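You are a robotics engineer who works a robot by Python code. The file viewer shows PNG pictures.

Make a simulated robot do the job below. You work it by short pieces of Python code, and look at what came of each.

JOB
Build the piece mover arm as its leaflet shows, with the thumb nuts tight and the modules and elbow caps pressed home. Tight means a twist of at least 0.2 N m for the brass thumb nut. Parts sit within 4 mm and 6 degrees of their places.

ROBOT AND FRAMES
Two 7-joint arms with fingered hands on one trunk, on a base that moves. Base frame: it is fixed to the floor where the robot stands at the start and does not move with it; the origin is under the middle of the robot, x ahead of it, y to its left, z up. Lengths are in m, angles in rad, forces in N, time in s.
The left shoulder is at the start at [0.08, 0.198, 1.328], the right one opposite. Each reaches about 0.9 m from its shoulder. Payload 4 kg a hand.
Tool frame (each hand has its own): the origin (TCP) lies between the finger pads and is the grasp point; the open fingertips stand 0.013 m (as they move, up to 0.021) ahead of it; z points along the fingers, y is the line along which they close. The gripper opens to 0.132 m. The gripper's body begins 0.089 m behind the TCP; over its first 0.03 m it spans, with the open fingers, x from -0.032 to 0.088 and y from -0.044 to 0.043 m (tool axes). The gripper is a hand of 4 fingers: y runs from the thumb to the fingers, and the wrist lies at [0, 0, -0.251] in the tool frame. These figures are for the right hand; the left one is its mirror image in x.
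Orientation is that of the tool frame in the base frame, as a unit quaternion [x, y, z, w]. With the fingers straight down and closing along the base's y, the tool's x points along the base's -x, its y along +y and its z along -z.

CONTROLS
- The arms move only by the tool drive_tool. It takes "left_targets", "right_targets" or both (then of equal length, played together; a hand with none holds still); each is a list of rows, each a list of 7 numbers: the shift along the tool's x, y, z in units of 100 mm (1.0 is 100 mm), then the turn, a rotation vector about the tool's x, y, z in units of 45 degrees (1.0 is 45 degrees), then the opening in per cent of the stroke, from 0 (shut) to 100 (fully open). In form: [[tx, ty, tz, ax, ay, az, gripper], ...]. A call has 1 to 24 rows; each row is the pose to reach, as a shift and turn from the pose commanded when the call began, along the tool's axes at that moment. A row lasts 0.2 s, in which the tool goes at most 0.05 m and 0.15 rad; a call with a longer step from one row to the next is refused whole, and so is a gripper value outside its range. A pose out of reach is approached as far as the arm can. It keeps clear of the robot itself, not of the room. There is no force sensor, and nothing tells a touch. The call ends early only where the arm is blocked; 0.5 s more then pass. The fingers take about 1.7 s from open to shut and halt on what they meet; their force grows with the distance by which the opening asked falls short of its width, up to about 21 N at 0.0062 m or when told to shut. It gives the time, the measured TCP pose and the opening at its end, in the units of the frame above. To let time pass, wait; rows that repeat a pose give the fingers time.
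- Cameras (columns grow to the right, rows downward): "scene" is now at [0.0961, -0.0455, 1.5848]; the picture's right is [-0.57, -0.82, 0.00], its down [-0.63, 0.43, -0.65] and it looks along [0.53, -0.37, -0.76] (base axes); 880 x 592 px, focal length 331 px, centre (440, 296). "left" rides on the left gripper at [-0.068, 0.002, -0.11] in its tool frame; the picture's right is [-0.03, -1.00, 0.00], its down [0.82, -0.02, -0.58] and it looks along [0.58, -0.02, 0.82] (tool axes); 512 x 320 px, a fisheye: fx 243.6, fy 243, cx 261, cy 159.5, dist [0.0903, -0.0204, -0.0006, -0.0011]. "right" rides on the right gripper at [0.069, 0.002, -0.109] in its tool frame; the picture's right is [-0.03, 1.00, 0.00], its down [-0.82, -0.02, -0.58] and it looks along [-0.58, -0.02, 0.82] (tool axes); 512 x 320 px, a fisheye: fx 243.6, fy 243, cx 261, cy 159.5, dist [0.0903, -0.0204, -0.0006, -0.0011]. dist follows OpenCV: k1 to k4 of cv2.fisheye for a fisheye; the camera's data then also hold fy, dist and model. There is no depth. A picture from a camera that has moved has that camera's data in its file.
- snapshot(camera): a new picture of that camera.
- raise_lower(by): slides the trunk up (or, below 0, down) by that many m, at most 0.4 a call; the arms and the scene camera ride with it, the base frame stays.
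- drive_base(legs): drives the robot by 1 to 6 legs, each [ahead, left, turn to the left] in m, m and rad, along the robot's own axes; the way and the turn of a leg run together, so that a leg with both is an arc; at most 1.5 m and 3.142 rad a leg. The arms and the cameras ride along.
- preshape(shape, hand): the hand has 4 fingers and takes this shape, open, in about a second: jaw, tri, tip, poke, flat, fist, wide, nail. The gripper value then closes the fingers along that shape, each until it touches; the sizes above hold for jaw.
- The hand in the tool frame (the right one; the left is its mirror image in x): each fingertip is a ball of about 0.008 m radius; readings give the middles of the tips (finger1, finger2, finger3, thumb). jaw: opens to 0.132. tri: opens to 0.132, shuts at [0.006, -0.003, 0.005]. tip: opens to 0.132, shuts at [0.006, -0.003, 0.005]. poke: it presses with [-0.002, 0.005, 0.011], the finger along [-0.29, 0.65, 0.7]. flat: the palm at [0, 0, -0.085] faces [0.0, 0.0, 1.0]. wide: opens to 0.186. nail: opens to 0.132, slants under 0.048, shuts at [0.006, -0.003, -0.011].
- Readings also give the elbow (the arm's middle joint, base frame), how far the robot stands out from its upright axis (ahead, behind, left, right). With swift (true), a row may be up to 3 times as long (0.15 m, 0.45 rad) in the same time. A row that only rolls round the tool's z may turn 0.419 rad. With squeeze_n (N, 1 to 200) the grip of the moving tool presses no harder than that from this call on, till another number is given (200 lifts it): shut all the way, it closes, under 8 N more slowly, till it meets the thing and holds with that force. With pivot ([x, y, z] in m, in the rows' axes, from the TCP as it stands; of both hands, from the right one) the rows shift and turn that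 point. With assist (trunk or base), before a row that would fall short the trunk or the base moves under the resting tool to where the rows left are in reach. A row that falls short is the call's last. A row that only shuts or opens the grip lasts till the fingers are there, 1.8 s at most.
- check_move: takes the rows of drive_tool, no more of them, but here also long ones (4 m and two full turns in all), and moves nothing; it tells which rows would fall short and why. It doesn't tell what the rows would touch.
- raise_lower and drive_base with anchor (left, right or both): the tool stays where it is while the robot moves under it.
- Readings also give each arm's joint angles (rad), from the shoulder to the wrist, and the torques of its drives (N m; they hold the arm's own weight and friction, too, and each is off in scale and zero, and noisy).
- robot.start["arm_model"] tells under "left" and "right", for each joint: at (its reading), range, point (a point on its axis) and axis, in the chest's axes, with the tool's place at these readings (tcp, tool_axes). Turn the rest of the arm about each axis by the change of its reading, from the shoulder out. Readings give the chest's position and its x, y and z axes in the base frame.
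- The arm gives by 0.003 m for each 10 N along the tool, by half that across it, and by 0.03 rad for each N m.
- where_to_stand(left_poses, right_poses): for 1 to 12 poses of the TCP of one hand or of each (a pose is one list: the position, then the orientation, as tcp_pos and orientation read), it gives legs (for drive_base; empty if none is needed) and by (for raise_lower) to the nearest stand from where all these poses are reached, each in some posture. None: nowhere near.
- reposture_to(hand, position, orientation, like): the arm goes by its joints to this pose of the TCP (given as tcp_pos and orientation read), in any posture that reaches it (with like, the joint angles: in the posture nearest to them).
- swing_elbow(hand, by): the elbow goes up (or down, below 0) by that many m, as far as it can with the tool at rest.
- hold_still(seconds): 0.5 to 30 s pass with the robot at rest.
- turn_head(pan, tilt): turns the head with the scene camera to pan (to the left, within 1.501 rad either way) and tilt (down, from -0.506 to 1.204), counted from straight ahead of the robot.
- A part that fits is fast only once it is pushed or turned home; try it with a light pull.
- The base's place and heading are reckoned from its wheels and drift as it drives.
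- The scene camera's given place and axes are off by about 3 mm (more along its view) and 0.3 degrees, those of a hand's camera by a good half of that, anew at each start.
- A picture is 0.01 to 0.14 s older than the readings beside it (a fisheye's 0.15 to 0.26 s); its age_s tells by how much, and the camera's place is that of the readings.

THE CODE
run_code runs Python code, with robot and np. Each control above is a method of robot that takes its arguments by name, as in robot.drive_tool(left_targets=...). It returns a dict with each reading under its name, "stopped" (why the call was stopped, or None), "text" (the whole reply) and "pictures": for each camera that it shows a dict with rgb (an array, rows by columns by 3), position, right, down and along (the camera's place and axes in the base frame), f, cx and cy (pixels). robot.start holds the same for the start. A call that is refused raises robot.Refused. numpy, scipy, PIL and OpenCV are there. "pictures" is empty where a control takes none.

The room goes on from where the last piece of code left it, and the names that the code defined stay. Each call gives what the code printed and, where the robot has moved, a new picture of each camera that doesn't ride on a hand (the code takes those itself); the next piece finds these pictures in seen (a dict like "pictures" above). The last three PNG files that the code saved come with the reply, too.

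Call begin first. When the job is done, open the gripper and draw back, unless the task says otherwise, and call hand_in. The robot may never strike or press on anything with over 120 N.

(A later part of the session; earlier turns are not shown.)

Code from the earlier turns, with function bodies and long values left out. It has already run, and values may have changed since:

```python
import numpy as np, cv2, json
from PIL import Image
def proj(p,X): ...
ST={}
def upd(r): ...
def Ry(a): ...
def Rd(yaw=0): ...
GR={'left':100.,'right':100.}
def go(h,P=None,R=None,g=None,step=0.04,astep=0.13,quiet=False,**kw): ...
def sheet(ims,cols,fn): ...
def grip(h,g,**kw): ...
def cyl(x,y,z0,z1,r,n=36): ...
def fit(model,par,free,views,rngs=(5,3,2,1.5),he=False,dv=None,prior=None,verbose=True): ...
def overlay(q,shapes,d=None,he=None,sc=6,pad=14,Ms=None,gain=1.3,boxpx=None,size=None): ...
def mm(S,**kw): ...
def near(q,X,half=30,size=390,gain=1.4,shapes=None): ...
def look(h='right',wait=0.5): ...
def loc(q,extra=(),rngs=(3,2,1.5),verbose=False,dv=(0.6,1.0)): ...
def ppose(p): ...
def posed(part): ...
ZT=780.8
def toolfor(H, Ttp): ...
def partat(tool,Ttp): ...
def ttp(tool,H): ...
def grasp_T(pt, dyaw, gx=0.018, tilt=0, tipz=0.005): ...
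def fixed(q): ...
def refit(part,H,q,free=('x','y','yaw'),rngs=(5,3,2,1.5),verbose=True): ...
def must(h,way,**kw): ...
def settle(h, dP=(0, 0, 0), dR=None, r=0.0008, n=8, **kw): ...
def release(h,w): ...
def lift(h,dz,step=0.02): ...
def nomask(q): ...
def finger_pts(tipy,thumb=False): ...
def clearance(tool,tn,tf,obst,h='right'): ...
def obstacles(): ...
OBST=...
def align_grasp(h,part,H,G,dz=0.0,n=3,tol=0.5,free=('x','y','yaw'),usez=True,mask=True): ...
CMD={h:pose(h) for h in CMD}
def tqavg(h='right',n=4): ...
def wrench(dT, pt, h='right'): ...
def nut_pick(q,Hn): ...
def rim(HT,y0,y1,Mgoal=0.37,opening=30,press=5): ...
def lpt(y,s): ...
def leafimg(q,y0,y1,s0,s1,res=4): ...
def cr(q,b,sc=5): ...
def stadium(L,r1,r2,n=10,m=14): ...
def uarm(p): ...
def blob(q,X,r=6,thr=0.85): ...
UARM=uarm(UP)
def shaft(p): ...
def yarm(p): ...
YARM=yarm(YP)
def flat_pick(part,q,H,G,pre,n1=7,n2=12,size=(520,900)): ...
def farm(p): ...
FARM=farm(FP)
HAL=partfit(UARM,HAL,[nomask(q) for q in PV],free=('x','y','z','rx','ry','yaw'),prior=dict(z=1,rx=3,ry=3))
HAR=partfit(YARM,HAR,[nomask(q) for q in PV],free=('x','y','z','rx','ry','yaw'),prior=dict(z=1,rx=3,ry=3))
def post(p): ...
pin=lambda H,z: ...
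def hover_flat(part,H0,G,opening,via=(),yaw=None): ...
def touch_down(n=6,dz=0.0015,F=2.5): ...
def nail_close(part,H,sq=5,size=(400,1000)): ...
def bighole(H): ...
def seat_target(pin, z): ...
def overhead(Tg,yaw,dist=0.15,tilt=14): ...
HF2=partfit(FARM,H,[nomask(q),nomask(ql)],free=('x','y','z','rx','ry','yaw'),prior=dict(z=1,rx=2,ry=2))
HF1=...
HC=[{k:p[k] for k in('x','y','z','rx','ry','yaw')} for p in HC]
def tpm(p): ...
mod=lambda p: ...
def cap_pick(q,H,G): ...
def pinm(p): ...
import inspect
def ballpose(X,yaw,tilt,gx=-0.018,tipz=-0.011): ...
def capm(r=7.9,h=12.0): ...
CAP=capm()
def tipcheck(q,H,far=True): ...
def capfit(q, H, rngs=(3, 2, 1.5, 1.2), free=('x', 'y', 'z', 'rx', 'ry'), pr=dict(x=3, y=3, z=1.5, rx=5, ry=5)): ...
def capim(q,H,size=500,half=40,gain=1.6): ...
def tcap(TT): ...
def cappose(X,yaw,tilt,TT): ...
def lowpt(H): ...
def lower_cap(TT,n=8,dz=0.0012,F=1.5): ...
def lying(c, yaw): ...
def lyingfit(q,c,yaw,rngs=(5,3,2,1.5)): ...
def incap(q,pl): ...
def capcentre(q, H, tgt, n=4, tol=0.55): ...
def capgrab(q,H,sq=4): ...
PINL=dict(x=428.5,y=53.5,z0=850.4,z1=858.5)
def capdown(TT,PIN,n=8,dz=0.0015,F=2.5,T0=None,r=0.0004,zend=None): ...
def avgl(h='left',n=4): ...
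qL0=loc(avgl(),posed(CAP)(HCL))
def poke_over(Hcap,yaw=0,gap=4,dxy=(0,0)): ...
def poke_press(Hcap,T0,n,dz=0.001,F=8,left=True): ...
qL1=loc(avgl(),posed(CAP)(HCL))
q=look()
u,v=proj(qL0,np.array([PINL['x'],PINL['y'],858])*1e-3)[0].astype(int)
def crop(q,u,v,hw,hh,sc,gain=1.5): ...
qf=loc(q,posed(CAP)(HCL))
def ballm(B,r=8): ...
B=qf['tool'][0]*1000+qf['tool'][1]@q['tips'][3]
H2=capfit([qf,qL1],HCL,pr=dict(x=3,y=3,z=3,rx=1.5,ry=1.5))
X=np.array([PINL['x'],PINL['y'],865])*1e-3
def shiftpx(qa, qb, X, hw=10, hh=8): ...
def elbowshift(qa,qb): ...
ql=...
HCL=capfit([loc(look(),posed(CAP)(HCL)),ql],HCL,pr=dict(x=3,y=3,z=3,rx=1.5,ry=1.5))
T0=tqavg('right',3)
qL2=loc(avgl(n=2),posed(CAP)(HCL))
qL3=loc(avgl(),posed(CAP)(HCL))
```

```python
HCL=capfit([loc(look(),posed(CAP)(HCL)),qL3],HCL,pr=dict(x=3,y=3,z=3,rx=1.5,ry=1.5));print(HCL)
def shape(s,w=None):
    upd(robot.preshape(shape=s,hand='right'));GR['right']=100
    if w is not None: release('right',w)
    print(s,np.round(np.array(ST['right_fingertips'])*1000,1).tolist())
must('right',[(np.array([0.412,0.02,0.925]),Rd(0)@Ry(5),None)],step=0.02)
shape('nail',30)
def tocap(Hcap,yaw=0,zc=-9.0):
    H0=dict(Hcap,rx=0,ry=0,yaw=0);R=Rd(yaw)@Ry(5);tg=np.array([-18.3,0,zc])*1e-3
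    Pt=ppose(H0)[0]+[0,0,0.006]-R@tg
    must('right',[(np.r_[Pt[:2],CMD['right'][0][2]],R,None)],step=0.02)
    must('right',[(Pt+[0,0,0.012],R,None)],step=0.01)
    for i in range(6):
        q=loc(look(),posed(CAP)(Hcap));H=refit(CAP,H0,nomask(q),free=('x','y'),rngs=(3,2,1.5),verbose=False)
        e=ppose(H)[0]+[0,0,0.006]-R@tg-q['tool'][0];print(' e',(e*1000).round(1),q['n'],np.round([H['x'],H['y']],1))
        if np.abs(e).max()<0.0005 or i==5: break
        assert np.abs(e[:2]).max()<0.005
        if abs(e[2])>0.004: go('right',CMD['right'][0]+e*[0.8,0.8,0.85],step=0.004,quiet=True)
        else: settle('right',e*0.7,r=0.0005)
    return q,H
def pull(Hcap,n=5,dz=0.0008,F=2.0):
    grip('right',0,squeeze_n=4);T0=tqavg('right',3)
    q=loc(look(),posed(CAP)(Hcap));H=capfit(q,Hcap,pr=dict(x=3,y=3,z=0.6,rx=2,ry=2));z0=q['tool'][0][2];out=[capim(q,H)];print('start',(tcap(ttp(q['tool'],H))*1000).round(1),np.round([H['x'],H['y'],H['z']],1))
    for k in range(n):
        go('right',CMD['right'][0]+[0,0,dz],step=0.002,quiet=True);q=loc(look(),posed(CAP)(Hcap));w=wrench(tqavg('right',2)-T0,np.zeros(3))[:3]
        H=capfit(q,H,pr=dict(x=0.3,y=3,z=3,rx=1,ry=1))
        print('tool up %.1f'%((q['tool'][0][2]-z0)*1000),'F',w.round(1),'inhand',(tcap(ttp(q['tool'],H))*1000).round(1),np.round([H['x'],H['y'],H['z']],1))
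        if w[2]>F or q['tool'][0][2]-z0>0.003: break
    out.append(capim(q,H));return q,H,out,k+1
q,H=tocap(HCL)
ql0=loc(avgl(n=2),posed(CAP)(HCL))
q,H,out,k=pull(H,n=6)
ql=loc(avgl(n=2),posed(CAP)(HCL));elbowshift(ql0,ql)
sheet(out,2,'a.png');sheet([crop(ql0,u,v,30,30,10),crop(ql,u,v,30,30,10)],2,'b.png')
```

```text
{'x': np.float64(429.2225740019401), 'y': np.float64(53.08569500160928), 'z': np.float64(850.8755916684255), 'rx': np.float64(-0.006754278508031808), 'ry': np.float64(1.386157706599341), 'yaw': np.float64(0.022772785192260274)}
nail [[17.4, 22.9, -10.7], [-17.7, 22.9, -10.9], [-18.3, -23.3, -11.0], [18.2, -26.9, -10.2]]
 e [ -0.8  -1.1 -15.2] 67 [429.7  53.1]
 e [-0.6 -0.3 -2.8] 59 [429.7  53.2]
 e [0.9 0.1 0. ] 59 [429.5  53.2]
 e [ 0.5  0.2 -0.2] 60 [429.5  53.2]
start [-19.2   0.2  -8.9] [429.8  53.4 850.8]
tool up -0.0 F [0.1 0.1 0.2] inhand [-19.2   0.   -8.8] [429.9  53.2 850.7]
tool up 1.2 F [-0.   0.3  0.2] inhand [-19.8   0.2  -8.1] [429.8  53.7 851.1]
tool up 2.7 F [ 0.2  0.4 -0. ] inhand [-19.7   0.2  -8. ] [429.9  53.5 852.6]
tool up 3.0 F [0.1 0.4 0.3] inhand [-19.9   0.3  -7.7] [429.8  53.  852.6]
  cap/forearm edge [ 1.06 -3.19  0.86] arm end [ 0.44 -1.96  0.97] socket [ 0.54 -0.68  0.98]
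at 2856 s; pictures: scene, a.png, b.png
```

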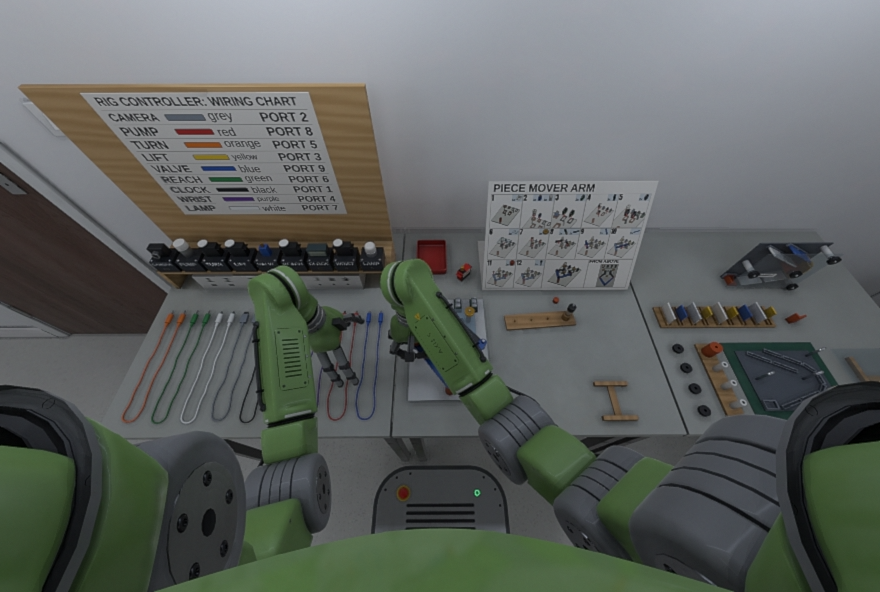

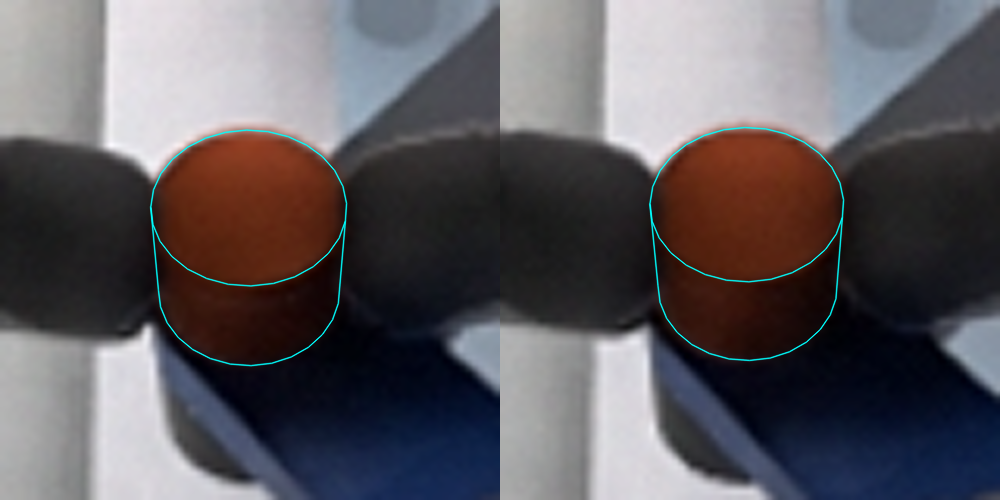

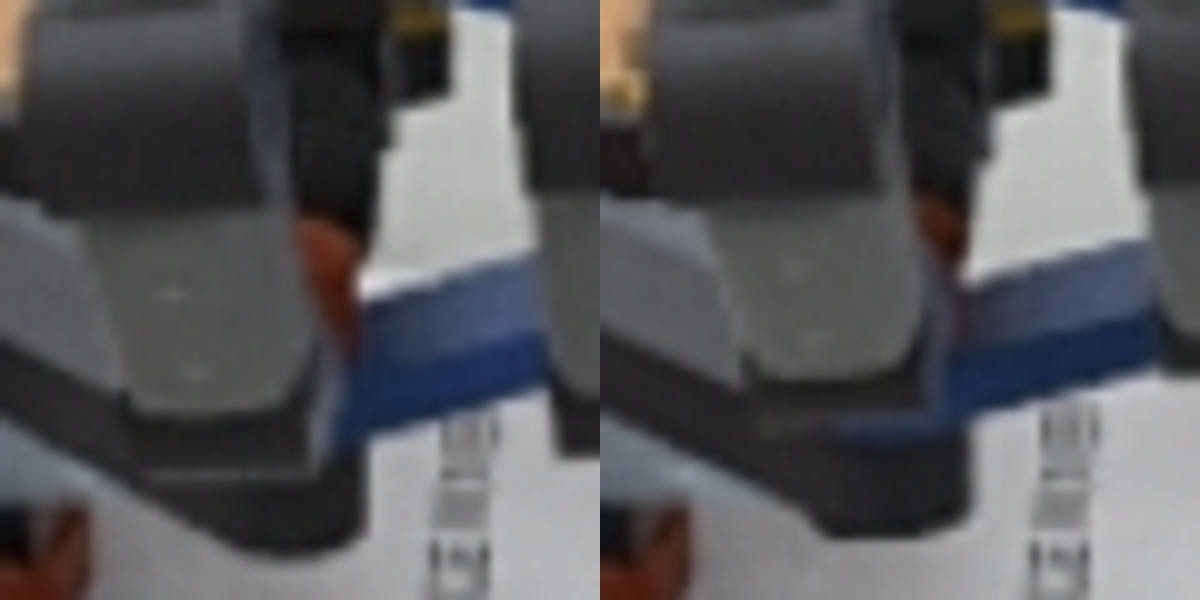

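```python
T0=tqavg('right',2)
for k in range(7):
    go('right',CMD['right'][0]+[0,0,-0.001],step=0.002,quiet=True);q=loc(look(),posed(CAP)(HCL));w=wrench(tqavg('right',1)-T0,np.zeros(3))[:3]
    H=capfit(q,H,pr=dict(x=0.3,y=3,z=3,rx=1,ry=1));print(w.round(1),np.round([H['x'],H['y'],H['z']],1))
    if w[2]<-1.5: break
release('right',30);lift('right',0.02,step=0.005);lift('right',0.04)
qL4=loc(avgl(),posed(CAP)(HCL));elbowshift(qL0,qL4);elbowshift(qL3,qL4)
q=loc(look(),posed(CAP)(HCL))
HCL=capfit([q,qL4],HCL,pr=dict(x=3,y=3,z=3,rx=1.5,ry=1.5));print(HCL)
sh=posed(CAP)(HCL)+posed(FARM)(HF1)+posed(FARM)(HF2)+posed(UARM)(HAL)+posed(YARM)(HAR)
overlay(qL4,sh,size=(1500,700),gain=1.4,pad=10).rotate(180).save('a.png')
sheet([crop(qL3,u+25,v,55,30,7),crop(qL4,u+25,v,55,30,7)],2,'b.png')
```

```text
[ 0.1 -0.3  0.2] [429.8  52.4 851.3]
[-0.1 -0.3 -0.2] [429.8  53.2 851. ]
[ 0.2 -0.1 -0.5] [429.8  53.  850. ]
[ 0.4 -0.2 -1.2] [429.8  53.1 850.7]
[-0.4 -0.7 -1.6] [429.8  53.4 849.8]
  cap/forearm edge [-1.59 -0.11  0.95] arm end [-1.2  -0.22  0.99] socket [-0.14  0.14  1.  ]
  cap/forearm edge [-0.11 -0.11  0.99] arm end [-0. -0.  1.] socket [-0. -0.  1.]
{'x': np.float64(429.24185877007505), 'y': np.float64(53.05898587836056), 'z': np.float64(851.0321816621752), 'rx': np.float64(-0.1980195328806593), 'ry': np.float64(1.1644234321527653), 'yaw': np.float64(0.027399686784265697)}
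at 2871 s; pictures: scene, a.png, b.png
```

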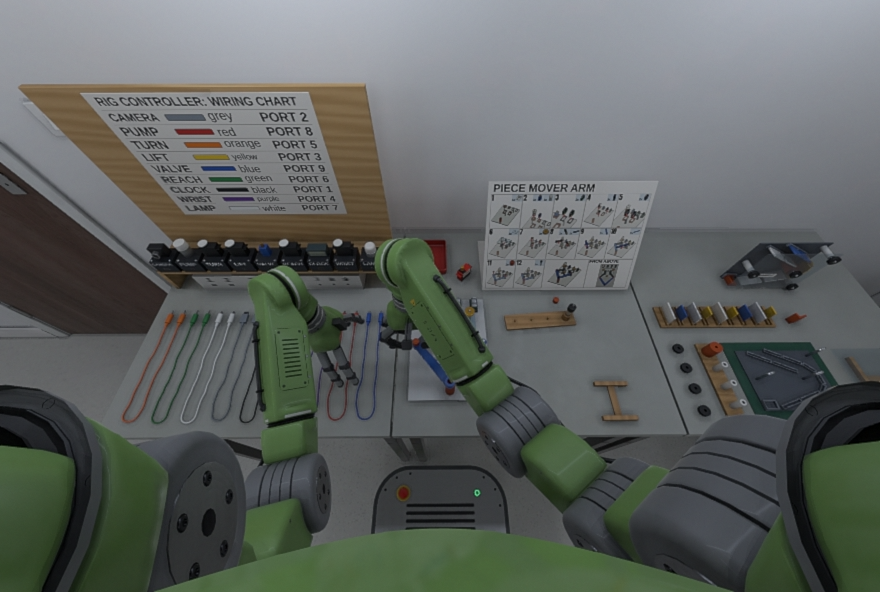

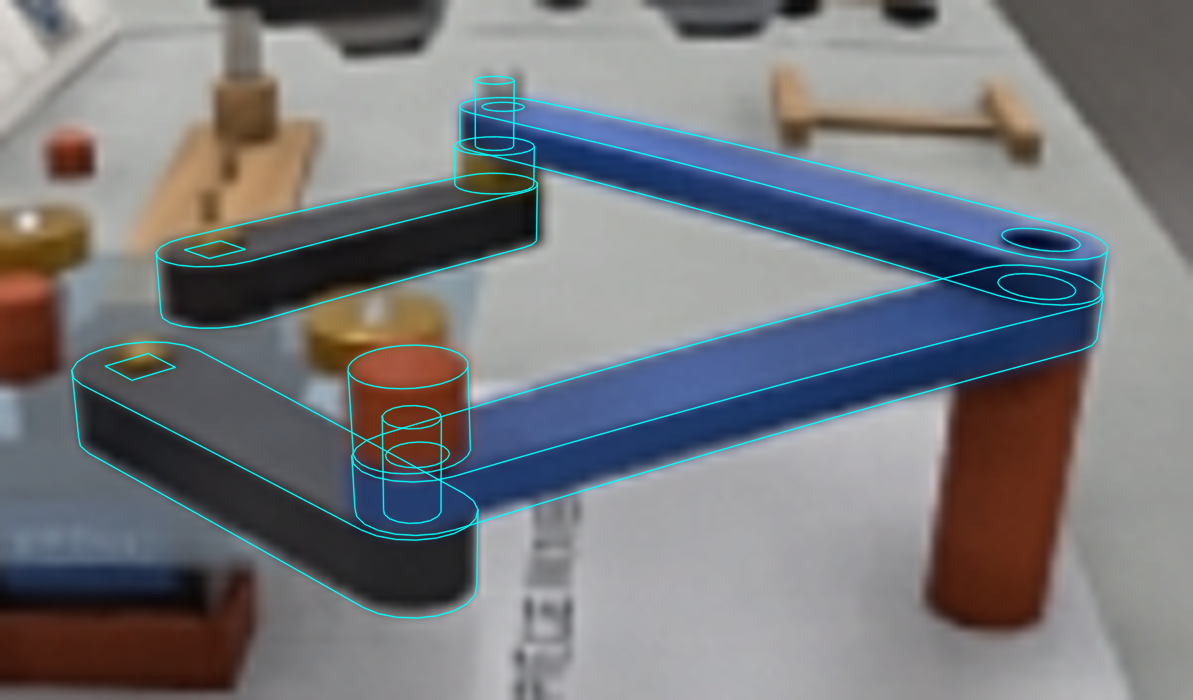

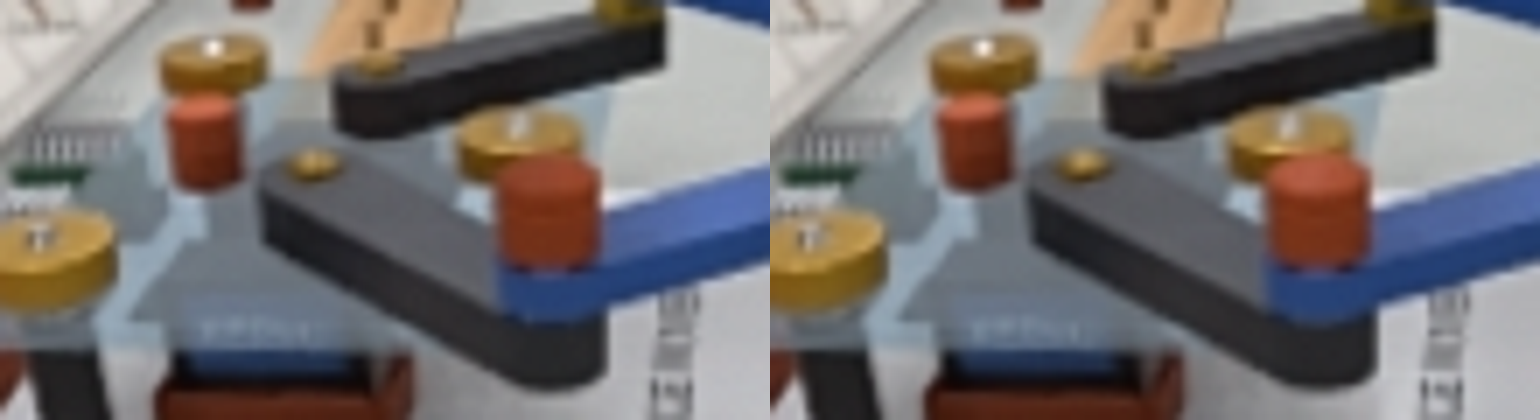

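```python
must('right',[(np.array([0.43,-0.2,0.93]),Rd(0),None)],step=0.03)
shape('jaw',26)
H2c=dict(HC[0]);GC=grasp_T([0,0,0.0095],0,0.018,-24)
O={k:v for k,v in obstacles().items() if k in('leaflet','toolpin','rack','peg1','peg2')}
for tl in (-18,-21,-24,-26):
    G_=grasp_T([0,0,0.009],0,0.018,tl);print(tl,clearance(toolfor(H2c,G_),21,21,O),clearance(toolfor(H2c,G_),14,8,O))
Pt,Rt=toolfor(H2c,GC);print(Pt)
for dz in (0.08,0.04,0.02): print(dz,clearance((Pt+[0,0,dz],Rt),21,21,O))
must('right',[(np.r_[Pt[:2],0.93],Rt,None)],step=0.03)
must('right',[(Pt+[0,0,0.03],Rt,None)],step=0.015)
q,H2c=align_grasp('right',CAP,H2c,GC,dz=0.03,free=('x','y'),mask=False,tol=0.6,n=3)
Image.fromarray(np.clip(q['rgb']*1.3,0,255).astype(np.uint8)).resize((1280,800),Image.BICUBIC).rotate(180).save('a.png')
capim(q,H2c).save('b.png')
```

```text
jaw [[18.2, 21.3, 4.9], [-18.7, 21.5, 4.9], [-17.9, -20.9, 6.0], [18.2, -21.5, 6.8]]
-18 {'leaflet': 1.9, 'toolpin': 12.6, 'rack': 25.5, 'peg2': 53.1} {'leaflet': 1.9, 'toolpin': 12.6, 'rack': 25.8, 'peg2': 55.2}
-21 {'leaflet': 3.3, 'toolpin': 9.9, 'rack': 24.8, 'peg2': 51.1} {'leaflet': 3.3, 'toolpin': 9.9, 'rack': 25.2, 'peg2': 53.3}
-24 {'leaflet': 4.7, 'toolpin': 7.8, 'rack': 24.1, 'peg2': 49.0} {'leaflet': 4.7, 'toolpin': 7.8, 'rack': 24.4, 'peg2': 51.4}
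-26 {'leaflet': 5.7, 'toolpin': 7.2, 'rack': 23.5, 'peg2': 47.7} {'leaflet': 5.7, 'toolpin': 7.2, 'rack': 23.8, 'peg2': 50.1}
[ 0.6026 -0.3323  0.8022]
0.08 {'leaflet': 42.5, 'toolpin': 44.4, 'rack': 82.5, 'peg2': 95.2}
0.04 {'leaflet': 23.7, 'toolpin': 31.7, 'rack': 47.9, 'peg2': 70.1}
0.02 {'leaflet': 14.4, 'toolpin': 27.5, 'rack': 34.4, 'peg2': 59.6}
  align [ 587.61 -332.17    0.  ] n 44 e [-2.6  -1.82 -0.75] rot [-0.44  0.03 -0.26]
  align [ 587.16 -331.61    0.  ] n 44 e [ 1.04 -0.5  -0.72] rot [-0.42  0.01 -0.27]
  align [ 586.77 -331.77    0.  ] n 44 e [-0.3  -0.05 -1.17] rot [-0.42 -0.04 -0.22]
  align [ 586.88 -331.79    0.  ] n 44 e [ 1.1   0.11 -0.88] rot [-0.47 -0.01 -0.28]
at 2889 s; pictures: scene, a.png, b.png
```

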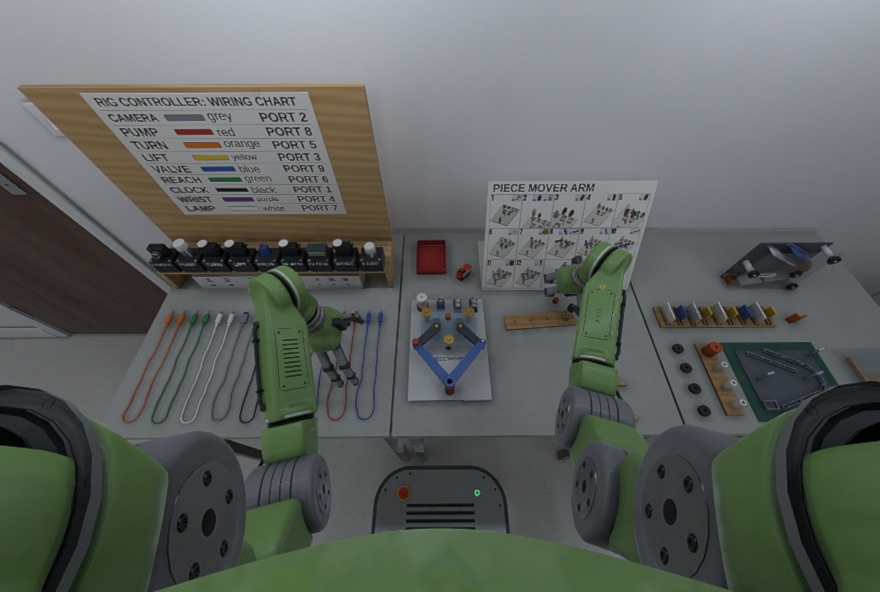

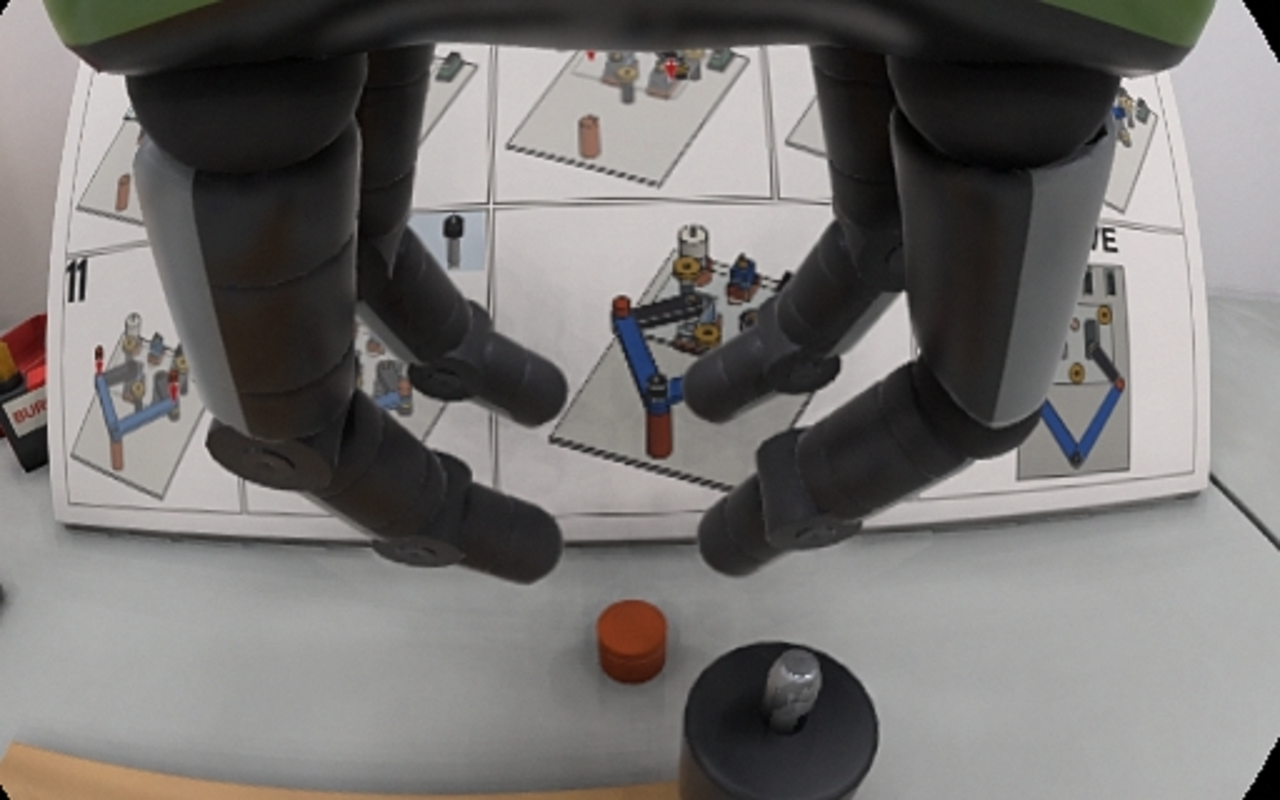

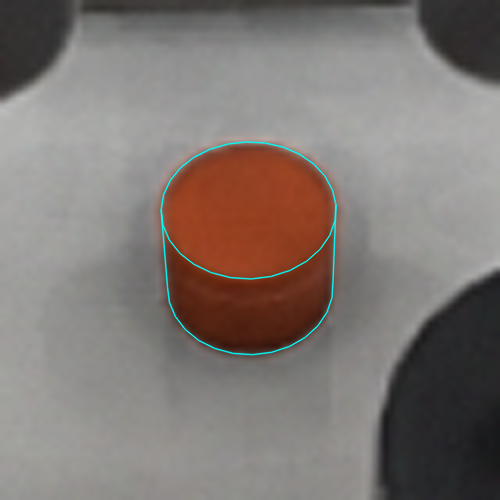

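```python
go('right',CMD['right'][0]+[0.0008,0,-0.02],step=0.005,quiet=True)
q,H2c=align_grasp('right',CAP,H2c,GC,dz=0.009,free=('x','y'),mask=False,tol=0.5,n=2)
go('right',CMD['right'][0]+[0,0,-0.006],step=0.003,quiet=True)
q=touch_down(n=6,dz=0.0011,F=1.8)
def tipcheckN(q,H,h=0.009):
    tp=q['tips'];mid=(tp[0]+tp[3])/2;B=q['tool'][0]*1000+q['tool'][1]@mid;P,R=ppose(H)
    v=R.T@(B*1e-3-P)*1000;print('tips mid in cap frame',v.round(2),'w %.1f'%(q['w']*1000));return ttp(q['tool'],H)
H2c=refit(CAP,H2c,nomask(q),free=('x','y'));tipcheckN(q,H2c)
H2=fit(posed(CAP),H2c,['x','y','z'],[nomask(q)],rngs=(2,1.5),prior=dict(x=5,y=5,z=5));tipcheckN(q,H2)
sheet([capim(q,H2c,size=700,half=50),capim(q,H2,size=700,half=50)],2,'b.png')
```

```text
align [ 587.45 -332.36    0.  ] n 48 e [-0.36  1.09 -0.56] rot [-0.45 -0.05 -0.24]
  align [ 587.58 -332.49    0.  ] n 48 e [-0.95 -0.37 -0.11] rot [-0.49  0.01 -0.21]
  align [ 588.41 -332.48    0.  ] n 48 e [ 0.92 -0.6  -0.46] rot [-0.53  0.14 -0.28]
[ 601.1 -331.7  803.6] lag 0.2 [4.9 4.9 6.  6.8] [ 0.   0.1 -0.2]
[ 601.4 -331.8  802.5] lag -0.5 [4.9 4.9 6.  6.8] [-0.5 -0.2  0.2]
[ 601.8 -332.4  802.1] lag 0.6 [4.9 4.9 6.  5.3] [-1.1  0.3 -2. ]
[ 602.1 -332.6  802. ] lag 1.5 [4.9 4.9 6.  5.3] [ 1.6  0.  -4.7]
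n [50] mad 0.37 x=587.72(0.19) y=-332.78(0.09)
tips mid in cap frame [-0.58  0.39  9.01] w 27.1
n [50] mad 0.16 x=589.01(0.63) y=-332.78(0.08) z=779.33(0.62)
tips mid in cap frame [-1.86  0.39 10.48] w 27.1
at 2903 s; pictures: scene, b.png
```

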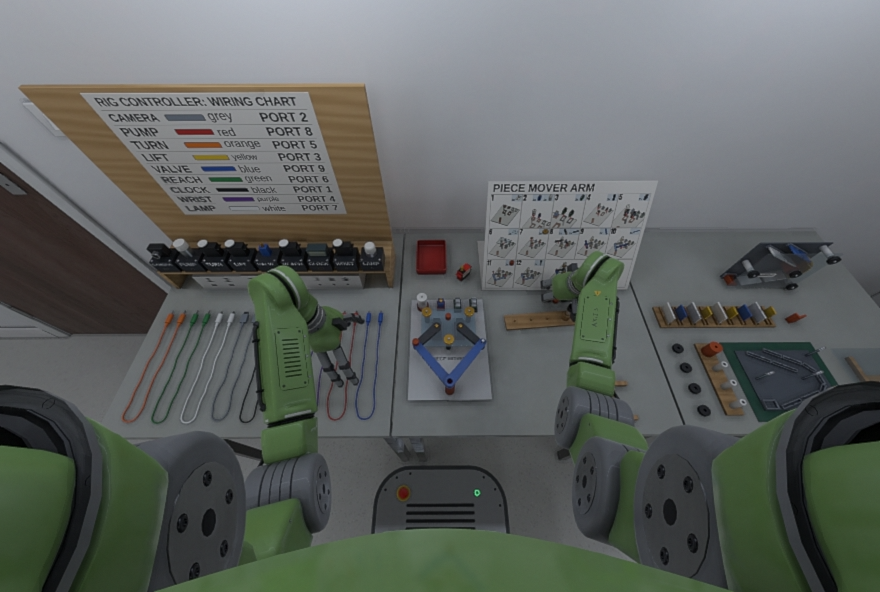

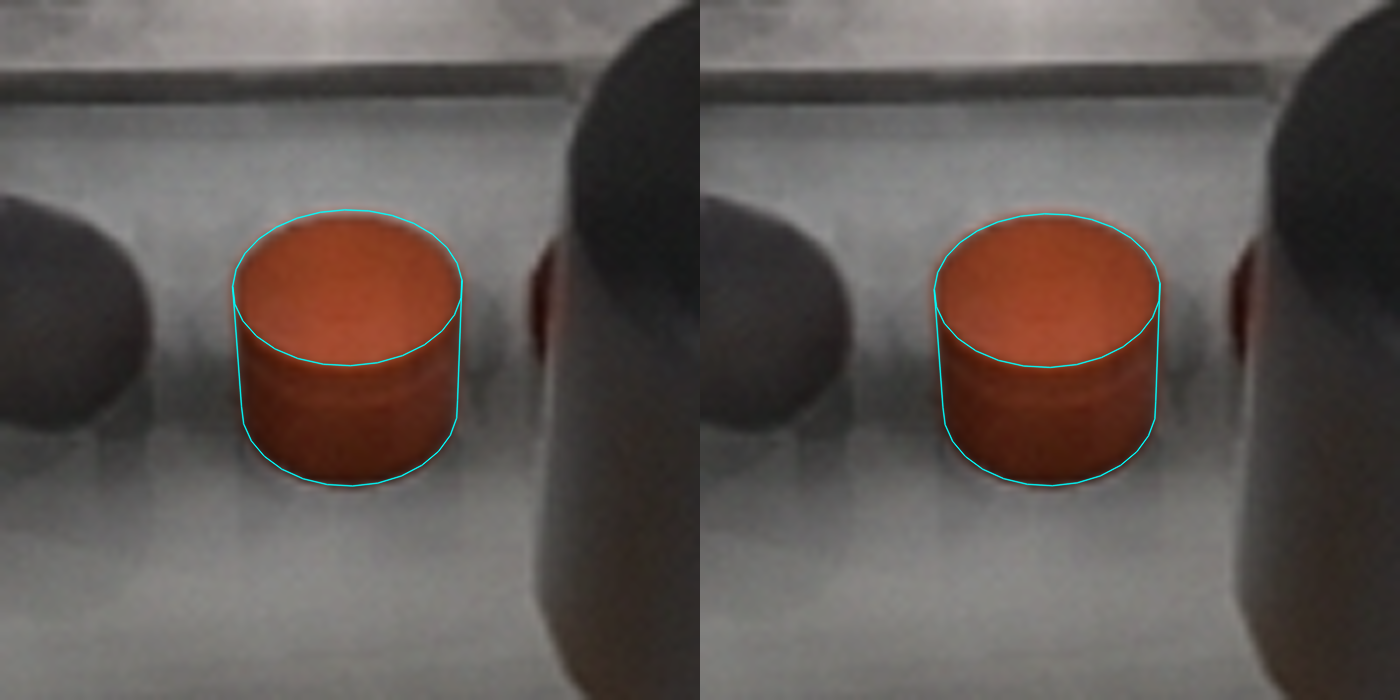

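```python
go('right',CMD['right'][0]+[0.0,0,0.002],quiet=True)
settle('right',[0.0008,-0.0002,-0.0003],r=0.0004)
q=fixed(look());H2c=refit(CAP,H2c,nomask(q),free=('x','y'));tipcheckN(q,H2c)
H2=fit(posed(CAP),H2c,['x','y','z'],[nomask(q)],rngs=(2,1.5),prior=dict(x=5,y=5,z=5));tipcheckN(q,H2);print(q['tool'][0],CMD['right'][0])
```

```text
n [50] mad 0.34 x=586.62(0.18) y=-332.58(0.09)
tips mid in cap frame [ 0.69 -0.23  9.95] w 24.7
n [50] mad 0.12 x=588.04(0.60) y=-332.59(0.08) z=779.12(0.61)
tips mid in cap frame [-0.72 -0.23 11.63] w 24.7
[ 0.6019 -0.3327  0.8025] [ 0.6016 -0.3336  0.8015]
at 2907 s; pictures: scene
```

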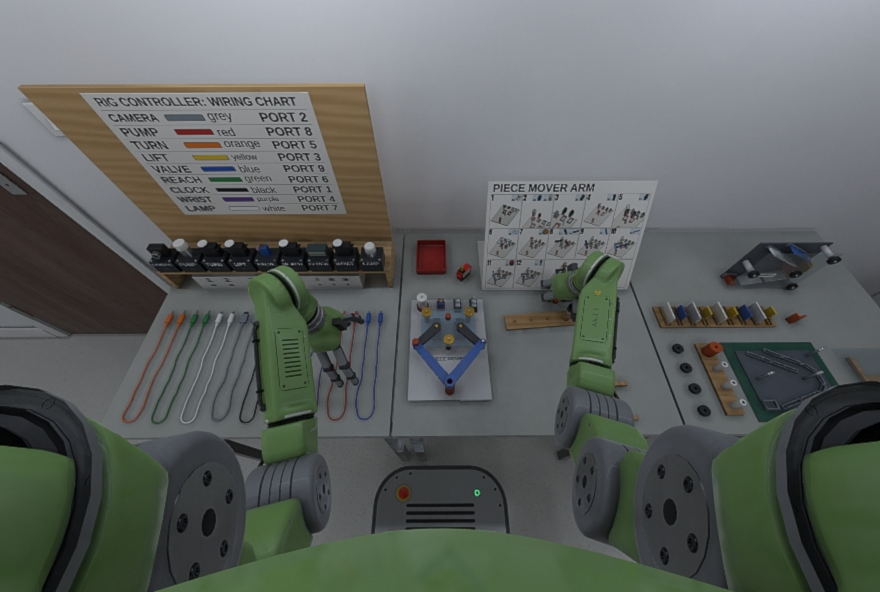

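```python
go('right',CMD['right'][0]+[0,0,-0.0009],quiet=True)
grip('right',0,squeeze_n=3.5);print(ST['right_grip_width'])
q1=fixed(look());H1=refit(CAP,H2c,nomask(q1),free=('x','y'));TT=tipcheckN(q1,H1);print(q1['tips'].round(1).tolist());out=[capim(q1,H1)]
lift('right',0.003,step=0.003)
q2=fixed(look());H2=capfit(q2,partat(q2['tool'],TT),pr=dict(x=3,y=3,z=0.5,rx=3,ry=3));TT2=tipcheckN(q2,H2);out.append(capim(q2,H2));print(H2)
if np.linalg.norm(tcap(TT2)-tcap(TT))<0.0015:
    go('right',CMD['right'][0]+[0,0.02,0],step=0.006,quiet=True)
    q2=fixed(look());H2=capfit(q2,partat(q2['tool'],TT),pr=dict(x=3,y=3,z=0.5,rx=3,ry=3));TT2=tipcheckN(q2,H2);out.append(capim(q2,H2));print(H2)
sheet(out,3,'a.png')
```

```text
0.0105
n [47] mad 0.54 x=586.67(0.19) y=-332.52(0.10)
tips mid in cap frame [ 0.73 -0.03  9.44] w 6.5
[[18.2, 14.5, 6.3], [-17.7, 7.3, 6.1], [-18.2, -6.2, 5.8], [17.9, -14.6, 4.7]]
tips mid in cap frame [0.41 0.43 9.81] w 7.4
{'x': np.float64(587.1135950967755), 'y': np.float64(-332.3041504930141), 'z': np.float64(782.8522916094141), 'rx': np.float64(-0.15264556702237153), 'ry': np.float64(0.20243873722203853), 'yaw': np.float64(0.05373937531169449)}
tips mid in cap frame [0.42 0.65 9.75] w 7.4
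{'x': np.float64(587.7328740453104), 'y': np.float64(-312.5940446038883), 'z': np.float64(783.6302868387927), 'rx': np.float64(1.0175479037240658), 'ry': np.float64(0.6135769106746655), 'yaw': np.float64(0.083994966567189)}
at 2911 s; pictures: scene, a.png
```

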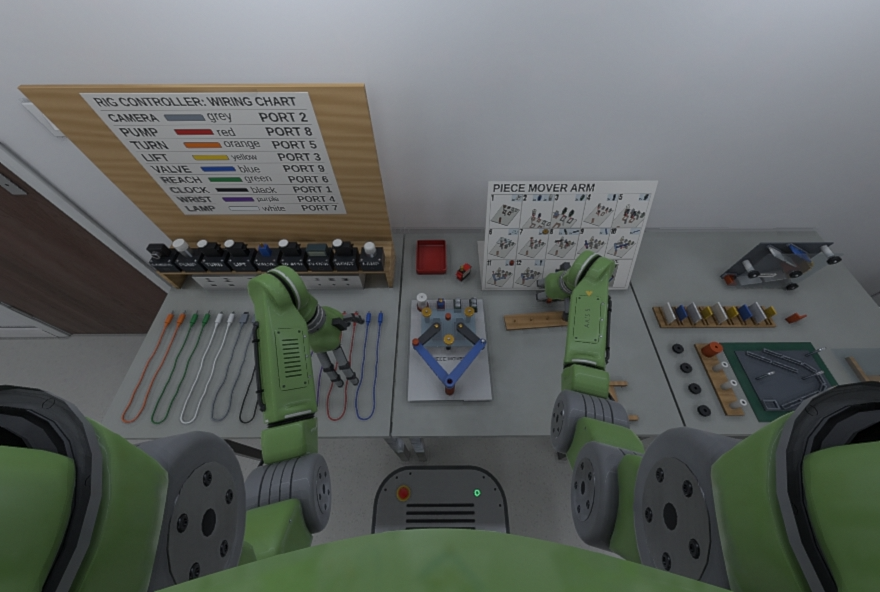

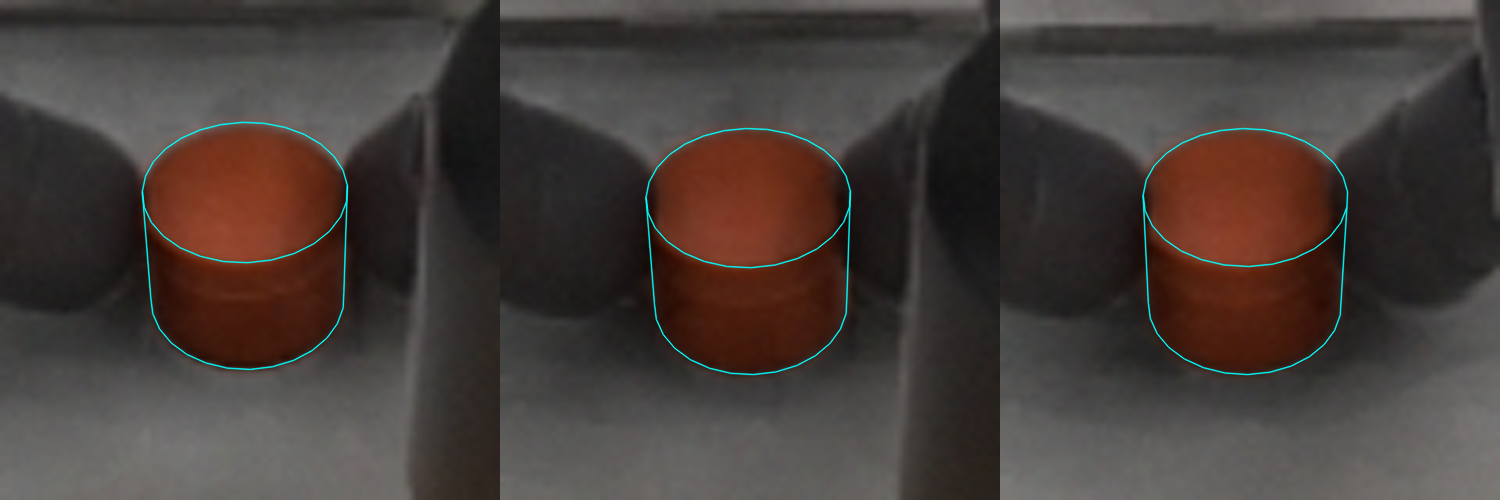

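```python
for dy in (0.02,0.04,0.07): print(clearance((CMD['right'][0]+[-0.002*dy/0.07,dy,0],CMD['right'][1]),14,8,O))
go('right',CMD['right'][0]+[-0.002,0.07,0],step=0.008,quiet=True)
q2=fixed(look());H2=capfit(q2,partat(q2['tool'],TT2),pr=dict(x=3,y=3,z=0.5,rx=3,ry=3));TT2=tipcheckN(q2,H2);print(H2,q2['tips'].round(1).tolist());out=[capim(q2,H2)]
go('right',CMD['right'][0]+[0,0,-max(H2['z']-ZT-1.5,0)*1e-3],step=0.002,quiet=True)
q=touch_down(n=4,dz=0.001,F=1.0)
release('right',26);q=fixed(look());Hc2=refit(CAP,dict(H2,z=ZT,rx=0,ry=0),nomask(q),free=('x','y'));out.append(capim(q,Hc2))
lift('right',0.02,step=0.006);must('right',[(np.array([0.56,-0.24,0.90]),Rd(0),None)],step=0.02)
q=fixed(look());Hc2=refit(CAP,Hc2,nomask(q),free=('x','y'));out.append(capim(q,Hc2))
sheet(out,3,'a.png')
```

```text
{'leaflet': 7.0, 'toolpin': 12.5, 'rack': 26.4, 'peg2': 38.9}
{'leaflet': 7.5, 'toolpin': 25.0, 'rack': 27.2, 'peg2': 41.1}
{'leaflet': 8.3, 'rack': 28.3, 'peg1': 40.7, 'peg2': 43.1}
tips mid in cap frame [0.14 0.78 9.94] w 7.4
{'x': np.float64(586.1025144571372), 'y': np.float64(-242.60362726182936), 'z': np.float64(782.862111886269), 'rx': np.float64(2.2986917229484725), 'ry': np.float64(1.0906835952643312), 'yaw': np.float64(0.004771057621810077)} [[18.5, 14.4, 6.5], [-18.0, 7.8, 5.6], [-18.3, -4.9, 5.3], [17.5, -14.1, 4.3]]
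[ 600.6 -241.4  803.9] lag 1.0 [6.5 5.6 5.3 4.3] [ 0.4  0.1 -0.4]
[ 600.9 -242.   802.6] lag 0.4 [6.5 5.6 5.3 4.3] [-0.2 -0.2 -0.3]
[ 600.8 -241.9  802.5] lag 1.2 [5.9 5.6 5.3 4.3] [-0.8 -0.1 -1.8]
n [50] mad 0.39 x=586.05(0.17) y=-242.66(0.09)
n [34] mad 0.35 x=585.28(0.33) y=-244.45(0.23)
at 2925 s; pictures: scene, a.png
```

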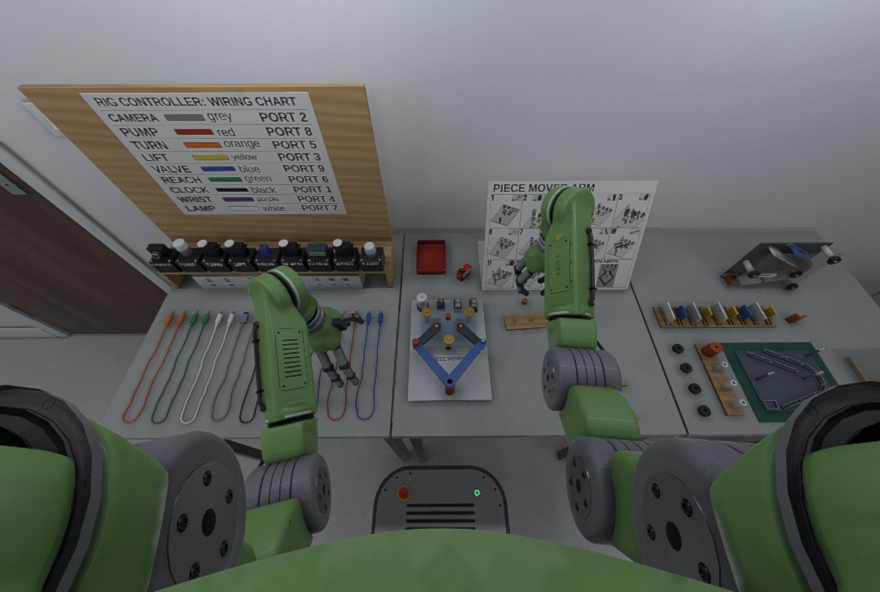

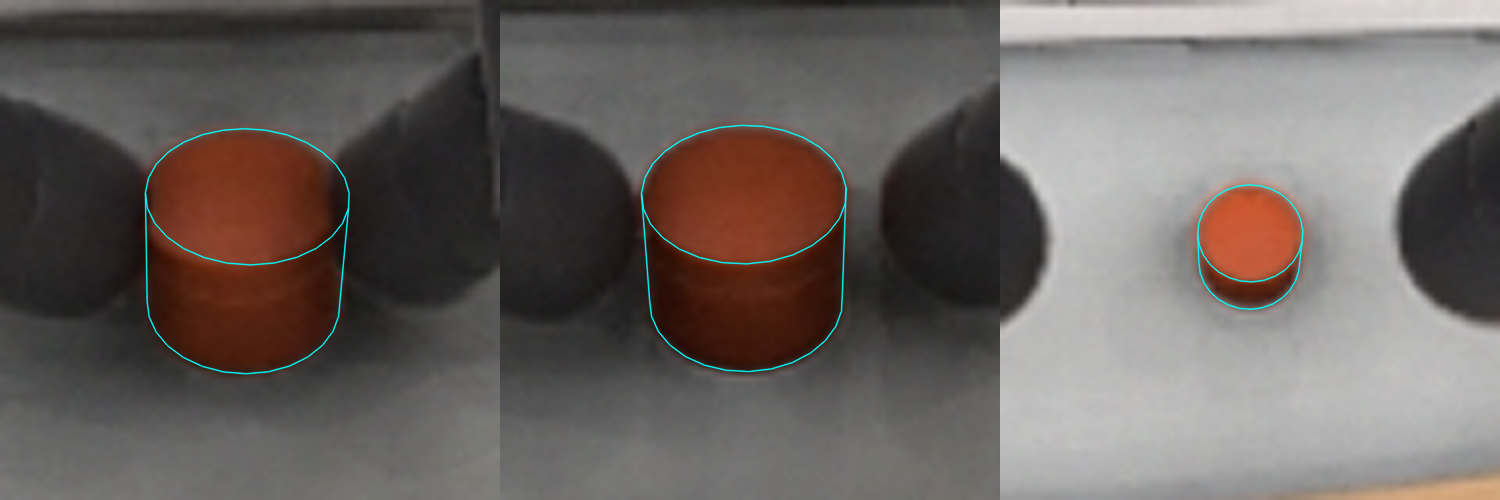

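```python
shape('nail',26)
print({k:(np.round(s['V'].min(0)*1000,1),np.round(s['V'].max(0)*1000,1)) for k,o in OBST.items() if k in('peg1','peg2','rack') for s in (o if isinstance(o,list) else [o])[:1]})
o=OBST['rack'];print(np.round((o[0] if isinstance(o,list) else o)['V']*1000,1))
cc=np.array([Hc2['x'],Hc2['y'],ZT+40])*1e-3
must('right',[ballpose(cc+[0,0,0.03],0,12)+(None,),ballpose(cc,0,12)+(None,)],step=0.015)
q=fixed(look());Hc2=refit(CAP,Hc2,nomask(q),free=('x','y'))
Image.fromarray(np.clip(q['rgb']*1.3,0,255).astype(np.uint8)).resize((1280,800),Image.BICUBIC).rotate(180).save('a.png')
```

```text
nail [[17.6, 18.6, -10.9], [-17.7, 19.0, -12.7], [-18.1, -19.0, -11.1], [17.1, -22.2, -10.5]]
{'rack': (array([ 498.3, -370.8,  780.8]), array([ 553.7, -183.2,  787. ])), 'peg1': (array([ 518. , -209.9,  780.8]), array([ 524. , -203.9,  805. ])), 'peg2': (array([ 521.3, -255.1,  780.8]), array([ 527.3, -249.1,  805. ]))}
[[ 553.7 -367.7  780.8]
 [ 540.2 -183.2  780.8]
 [ 498.3 -186.3  780.8]
 [ 511.8 -370.8  780.8]
 [ 553.7 -367.7  787. ]
 [ 540.2 -183.2  787. ]
 [ 498.3 -186.3  787. ]
 [ 511.8 -370.8  787. ]]
n [36] mad 0.15 x=585.87(0.16) y=-243.33(0.12)
at 2931 s; pictures: scene, a.png
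```

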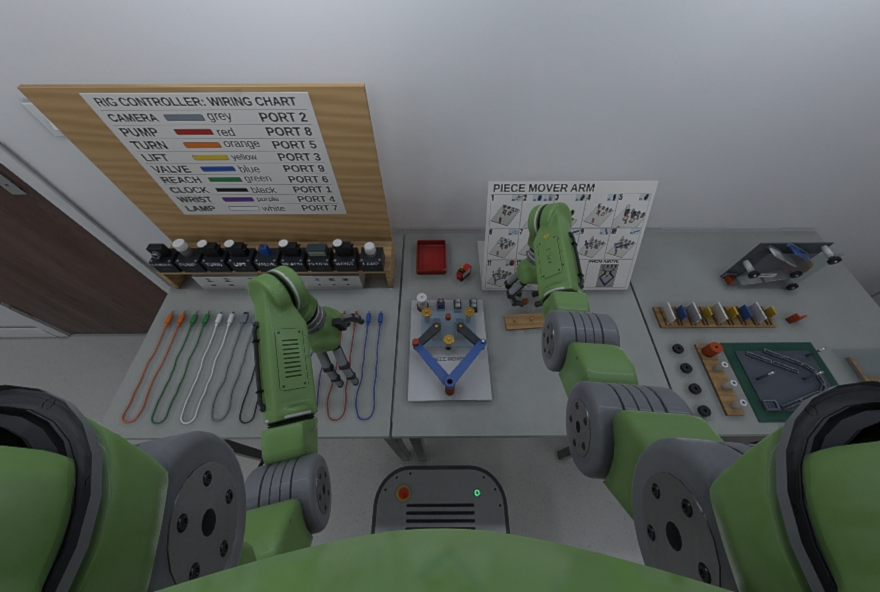

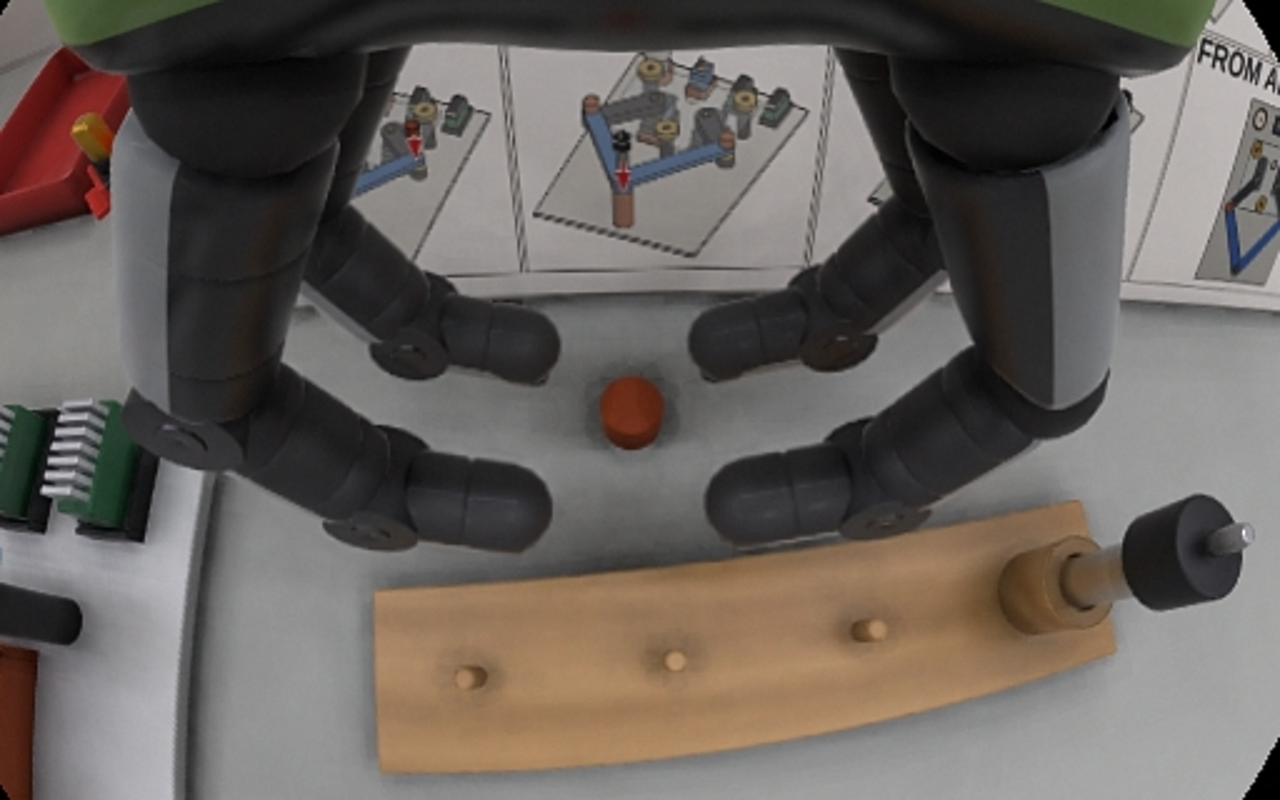

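```python
cc=np.array([Hc2['x'],Hc2['y'],ZT+22])*1e-3
must('right',[ballpose(cc,4,9)+(None,)],step=0.01)
q=fixed(look());Hc2=refit(CAP,Hc2,nomask(q),free=('x','y'));T0=tqavg('right',2)
q,Hc2,e=capcentre(q,Hc2,np.array([-18.3,0,-9.0]),n=6)
print(wrench(tqavg('right',2)-T0,np.zeros(3))[:3].round(1),q['tips'])
H2=fit(posed(CAP),Hc2,['x','y','z'],[nomask(q)],rngs=(2,1.5),prior=dict(x=5,y=5,z=5));tipcheck(q,H2)
if np.abs(e).max()<0.9: TTa,TTb=capgrab(q,Hc2)
```

```text
n [40] mad 0.26 x=585.41(0.16) y=-245.06(0.11)
  cap in tool [-18.63  -2.2    7.42] [ 585.41 -245.06]
  cap in tool [-19.03  -0.69  -6.38] [ 585.32 -244.65]
  cap in tool [-18.73   0.13  -8.18] [ 585.64 -244.4 ]
  cap in tool [-17.81   0.1   -8.46] [ 585.28 -244.9 ]
[ 0.8  0.3 -5.1] [[ 17.6  20.6 -11.5]
 [-18.   21.  -10.6]
 [-18.5 -21.2 -10.8]
 [ 17.4 -20.7 -11.1]]
n [42] mad 0.18 x=586.08(0.54) y=-244.88(0.10) z=779.40(0.89)
cap centre in tool [-18.82   0.06  -7.2 ] tips mid [-18.25  -0.1  -10.7 ] axis [ 0.155  0.005 -0.988] w 26.4
0.0156
n [41] mad 0.26 x=585.70(0.15) y=-243.86(0.10)
cap centre in tool [-17.29   0.32  -8.84] tips mid [-17.95   0.2  -10.7 ] axis [ 0.153  0.006 -0.988] w 7.8
cap centre in tool [-18.11  -0.14  -8.94] tips mid [-17.95  -0.5  -10.85] axis [ 0.146  0.024 -0.989] w 5.0
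cap centre in tool [-18.08  -0.07  -8.96] tips mid [-17.95  -0.5  -10.85] axis [ 0.141  0.017 -0.99 ] w 5.0
at 2947 s; pictures: scene, a.png
```

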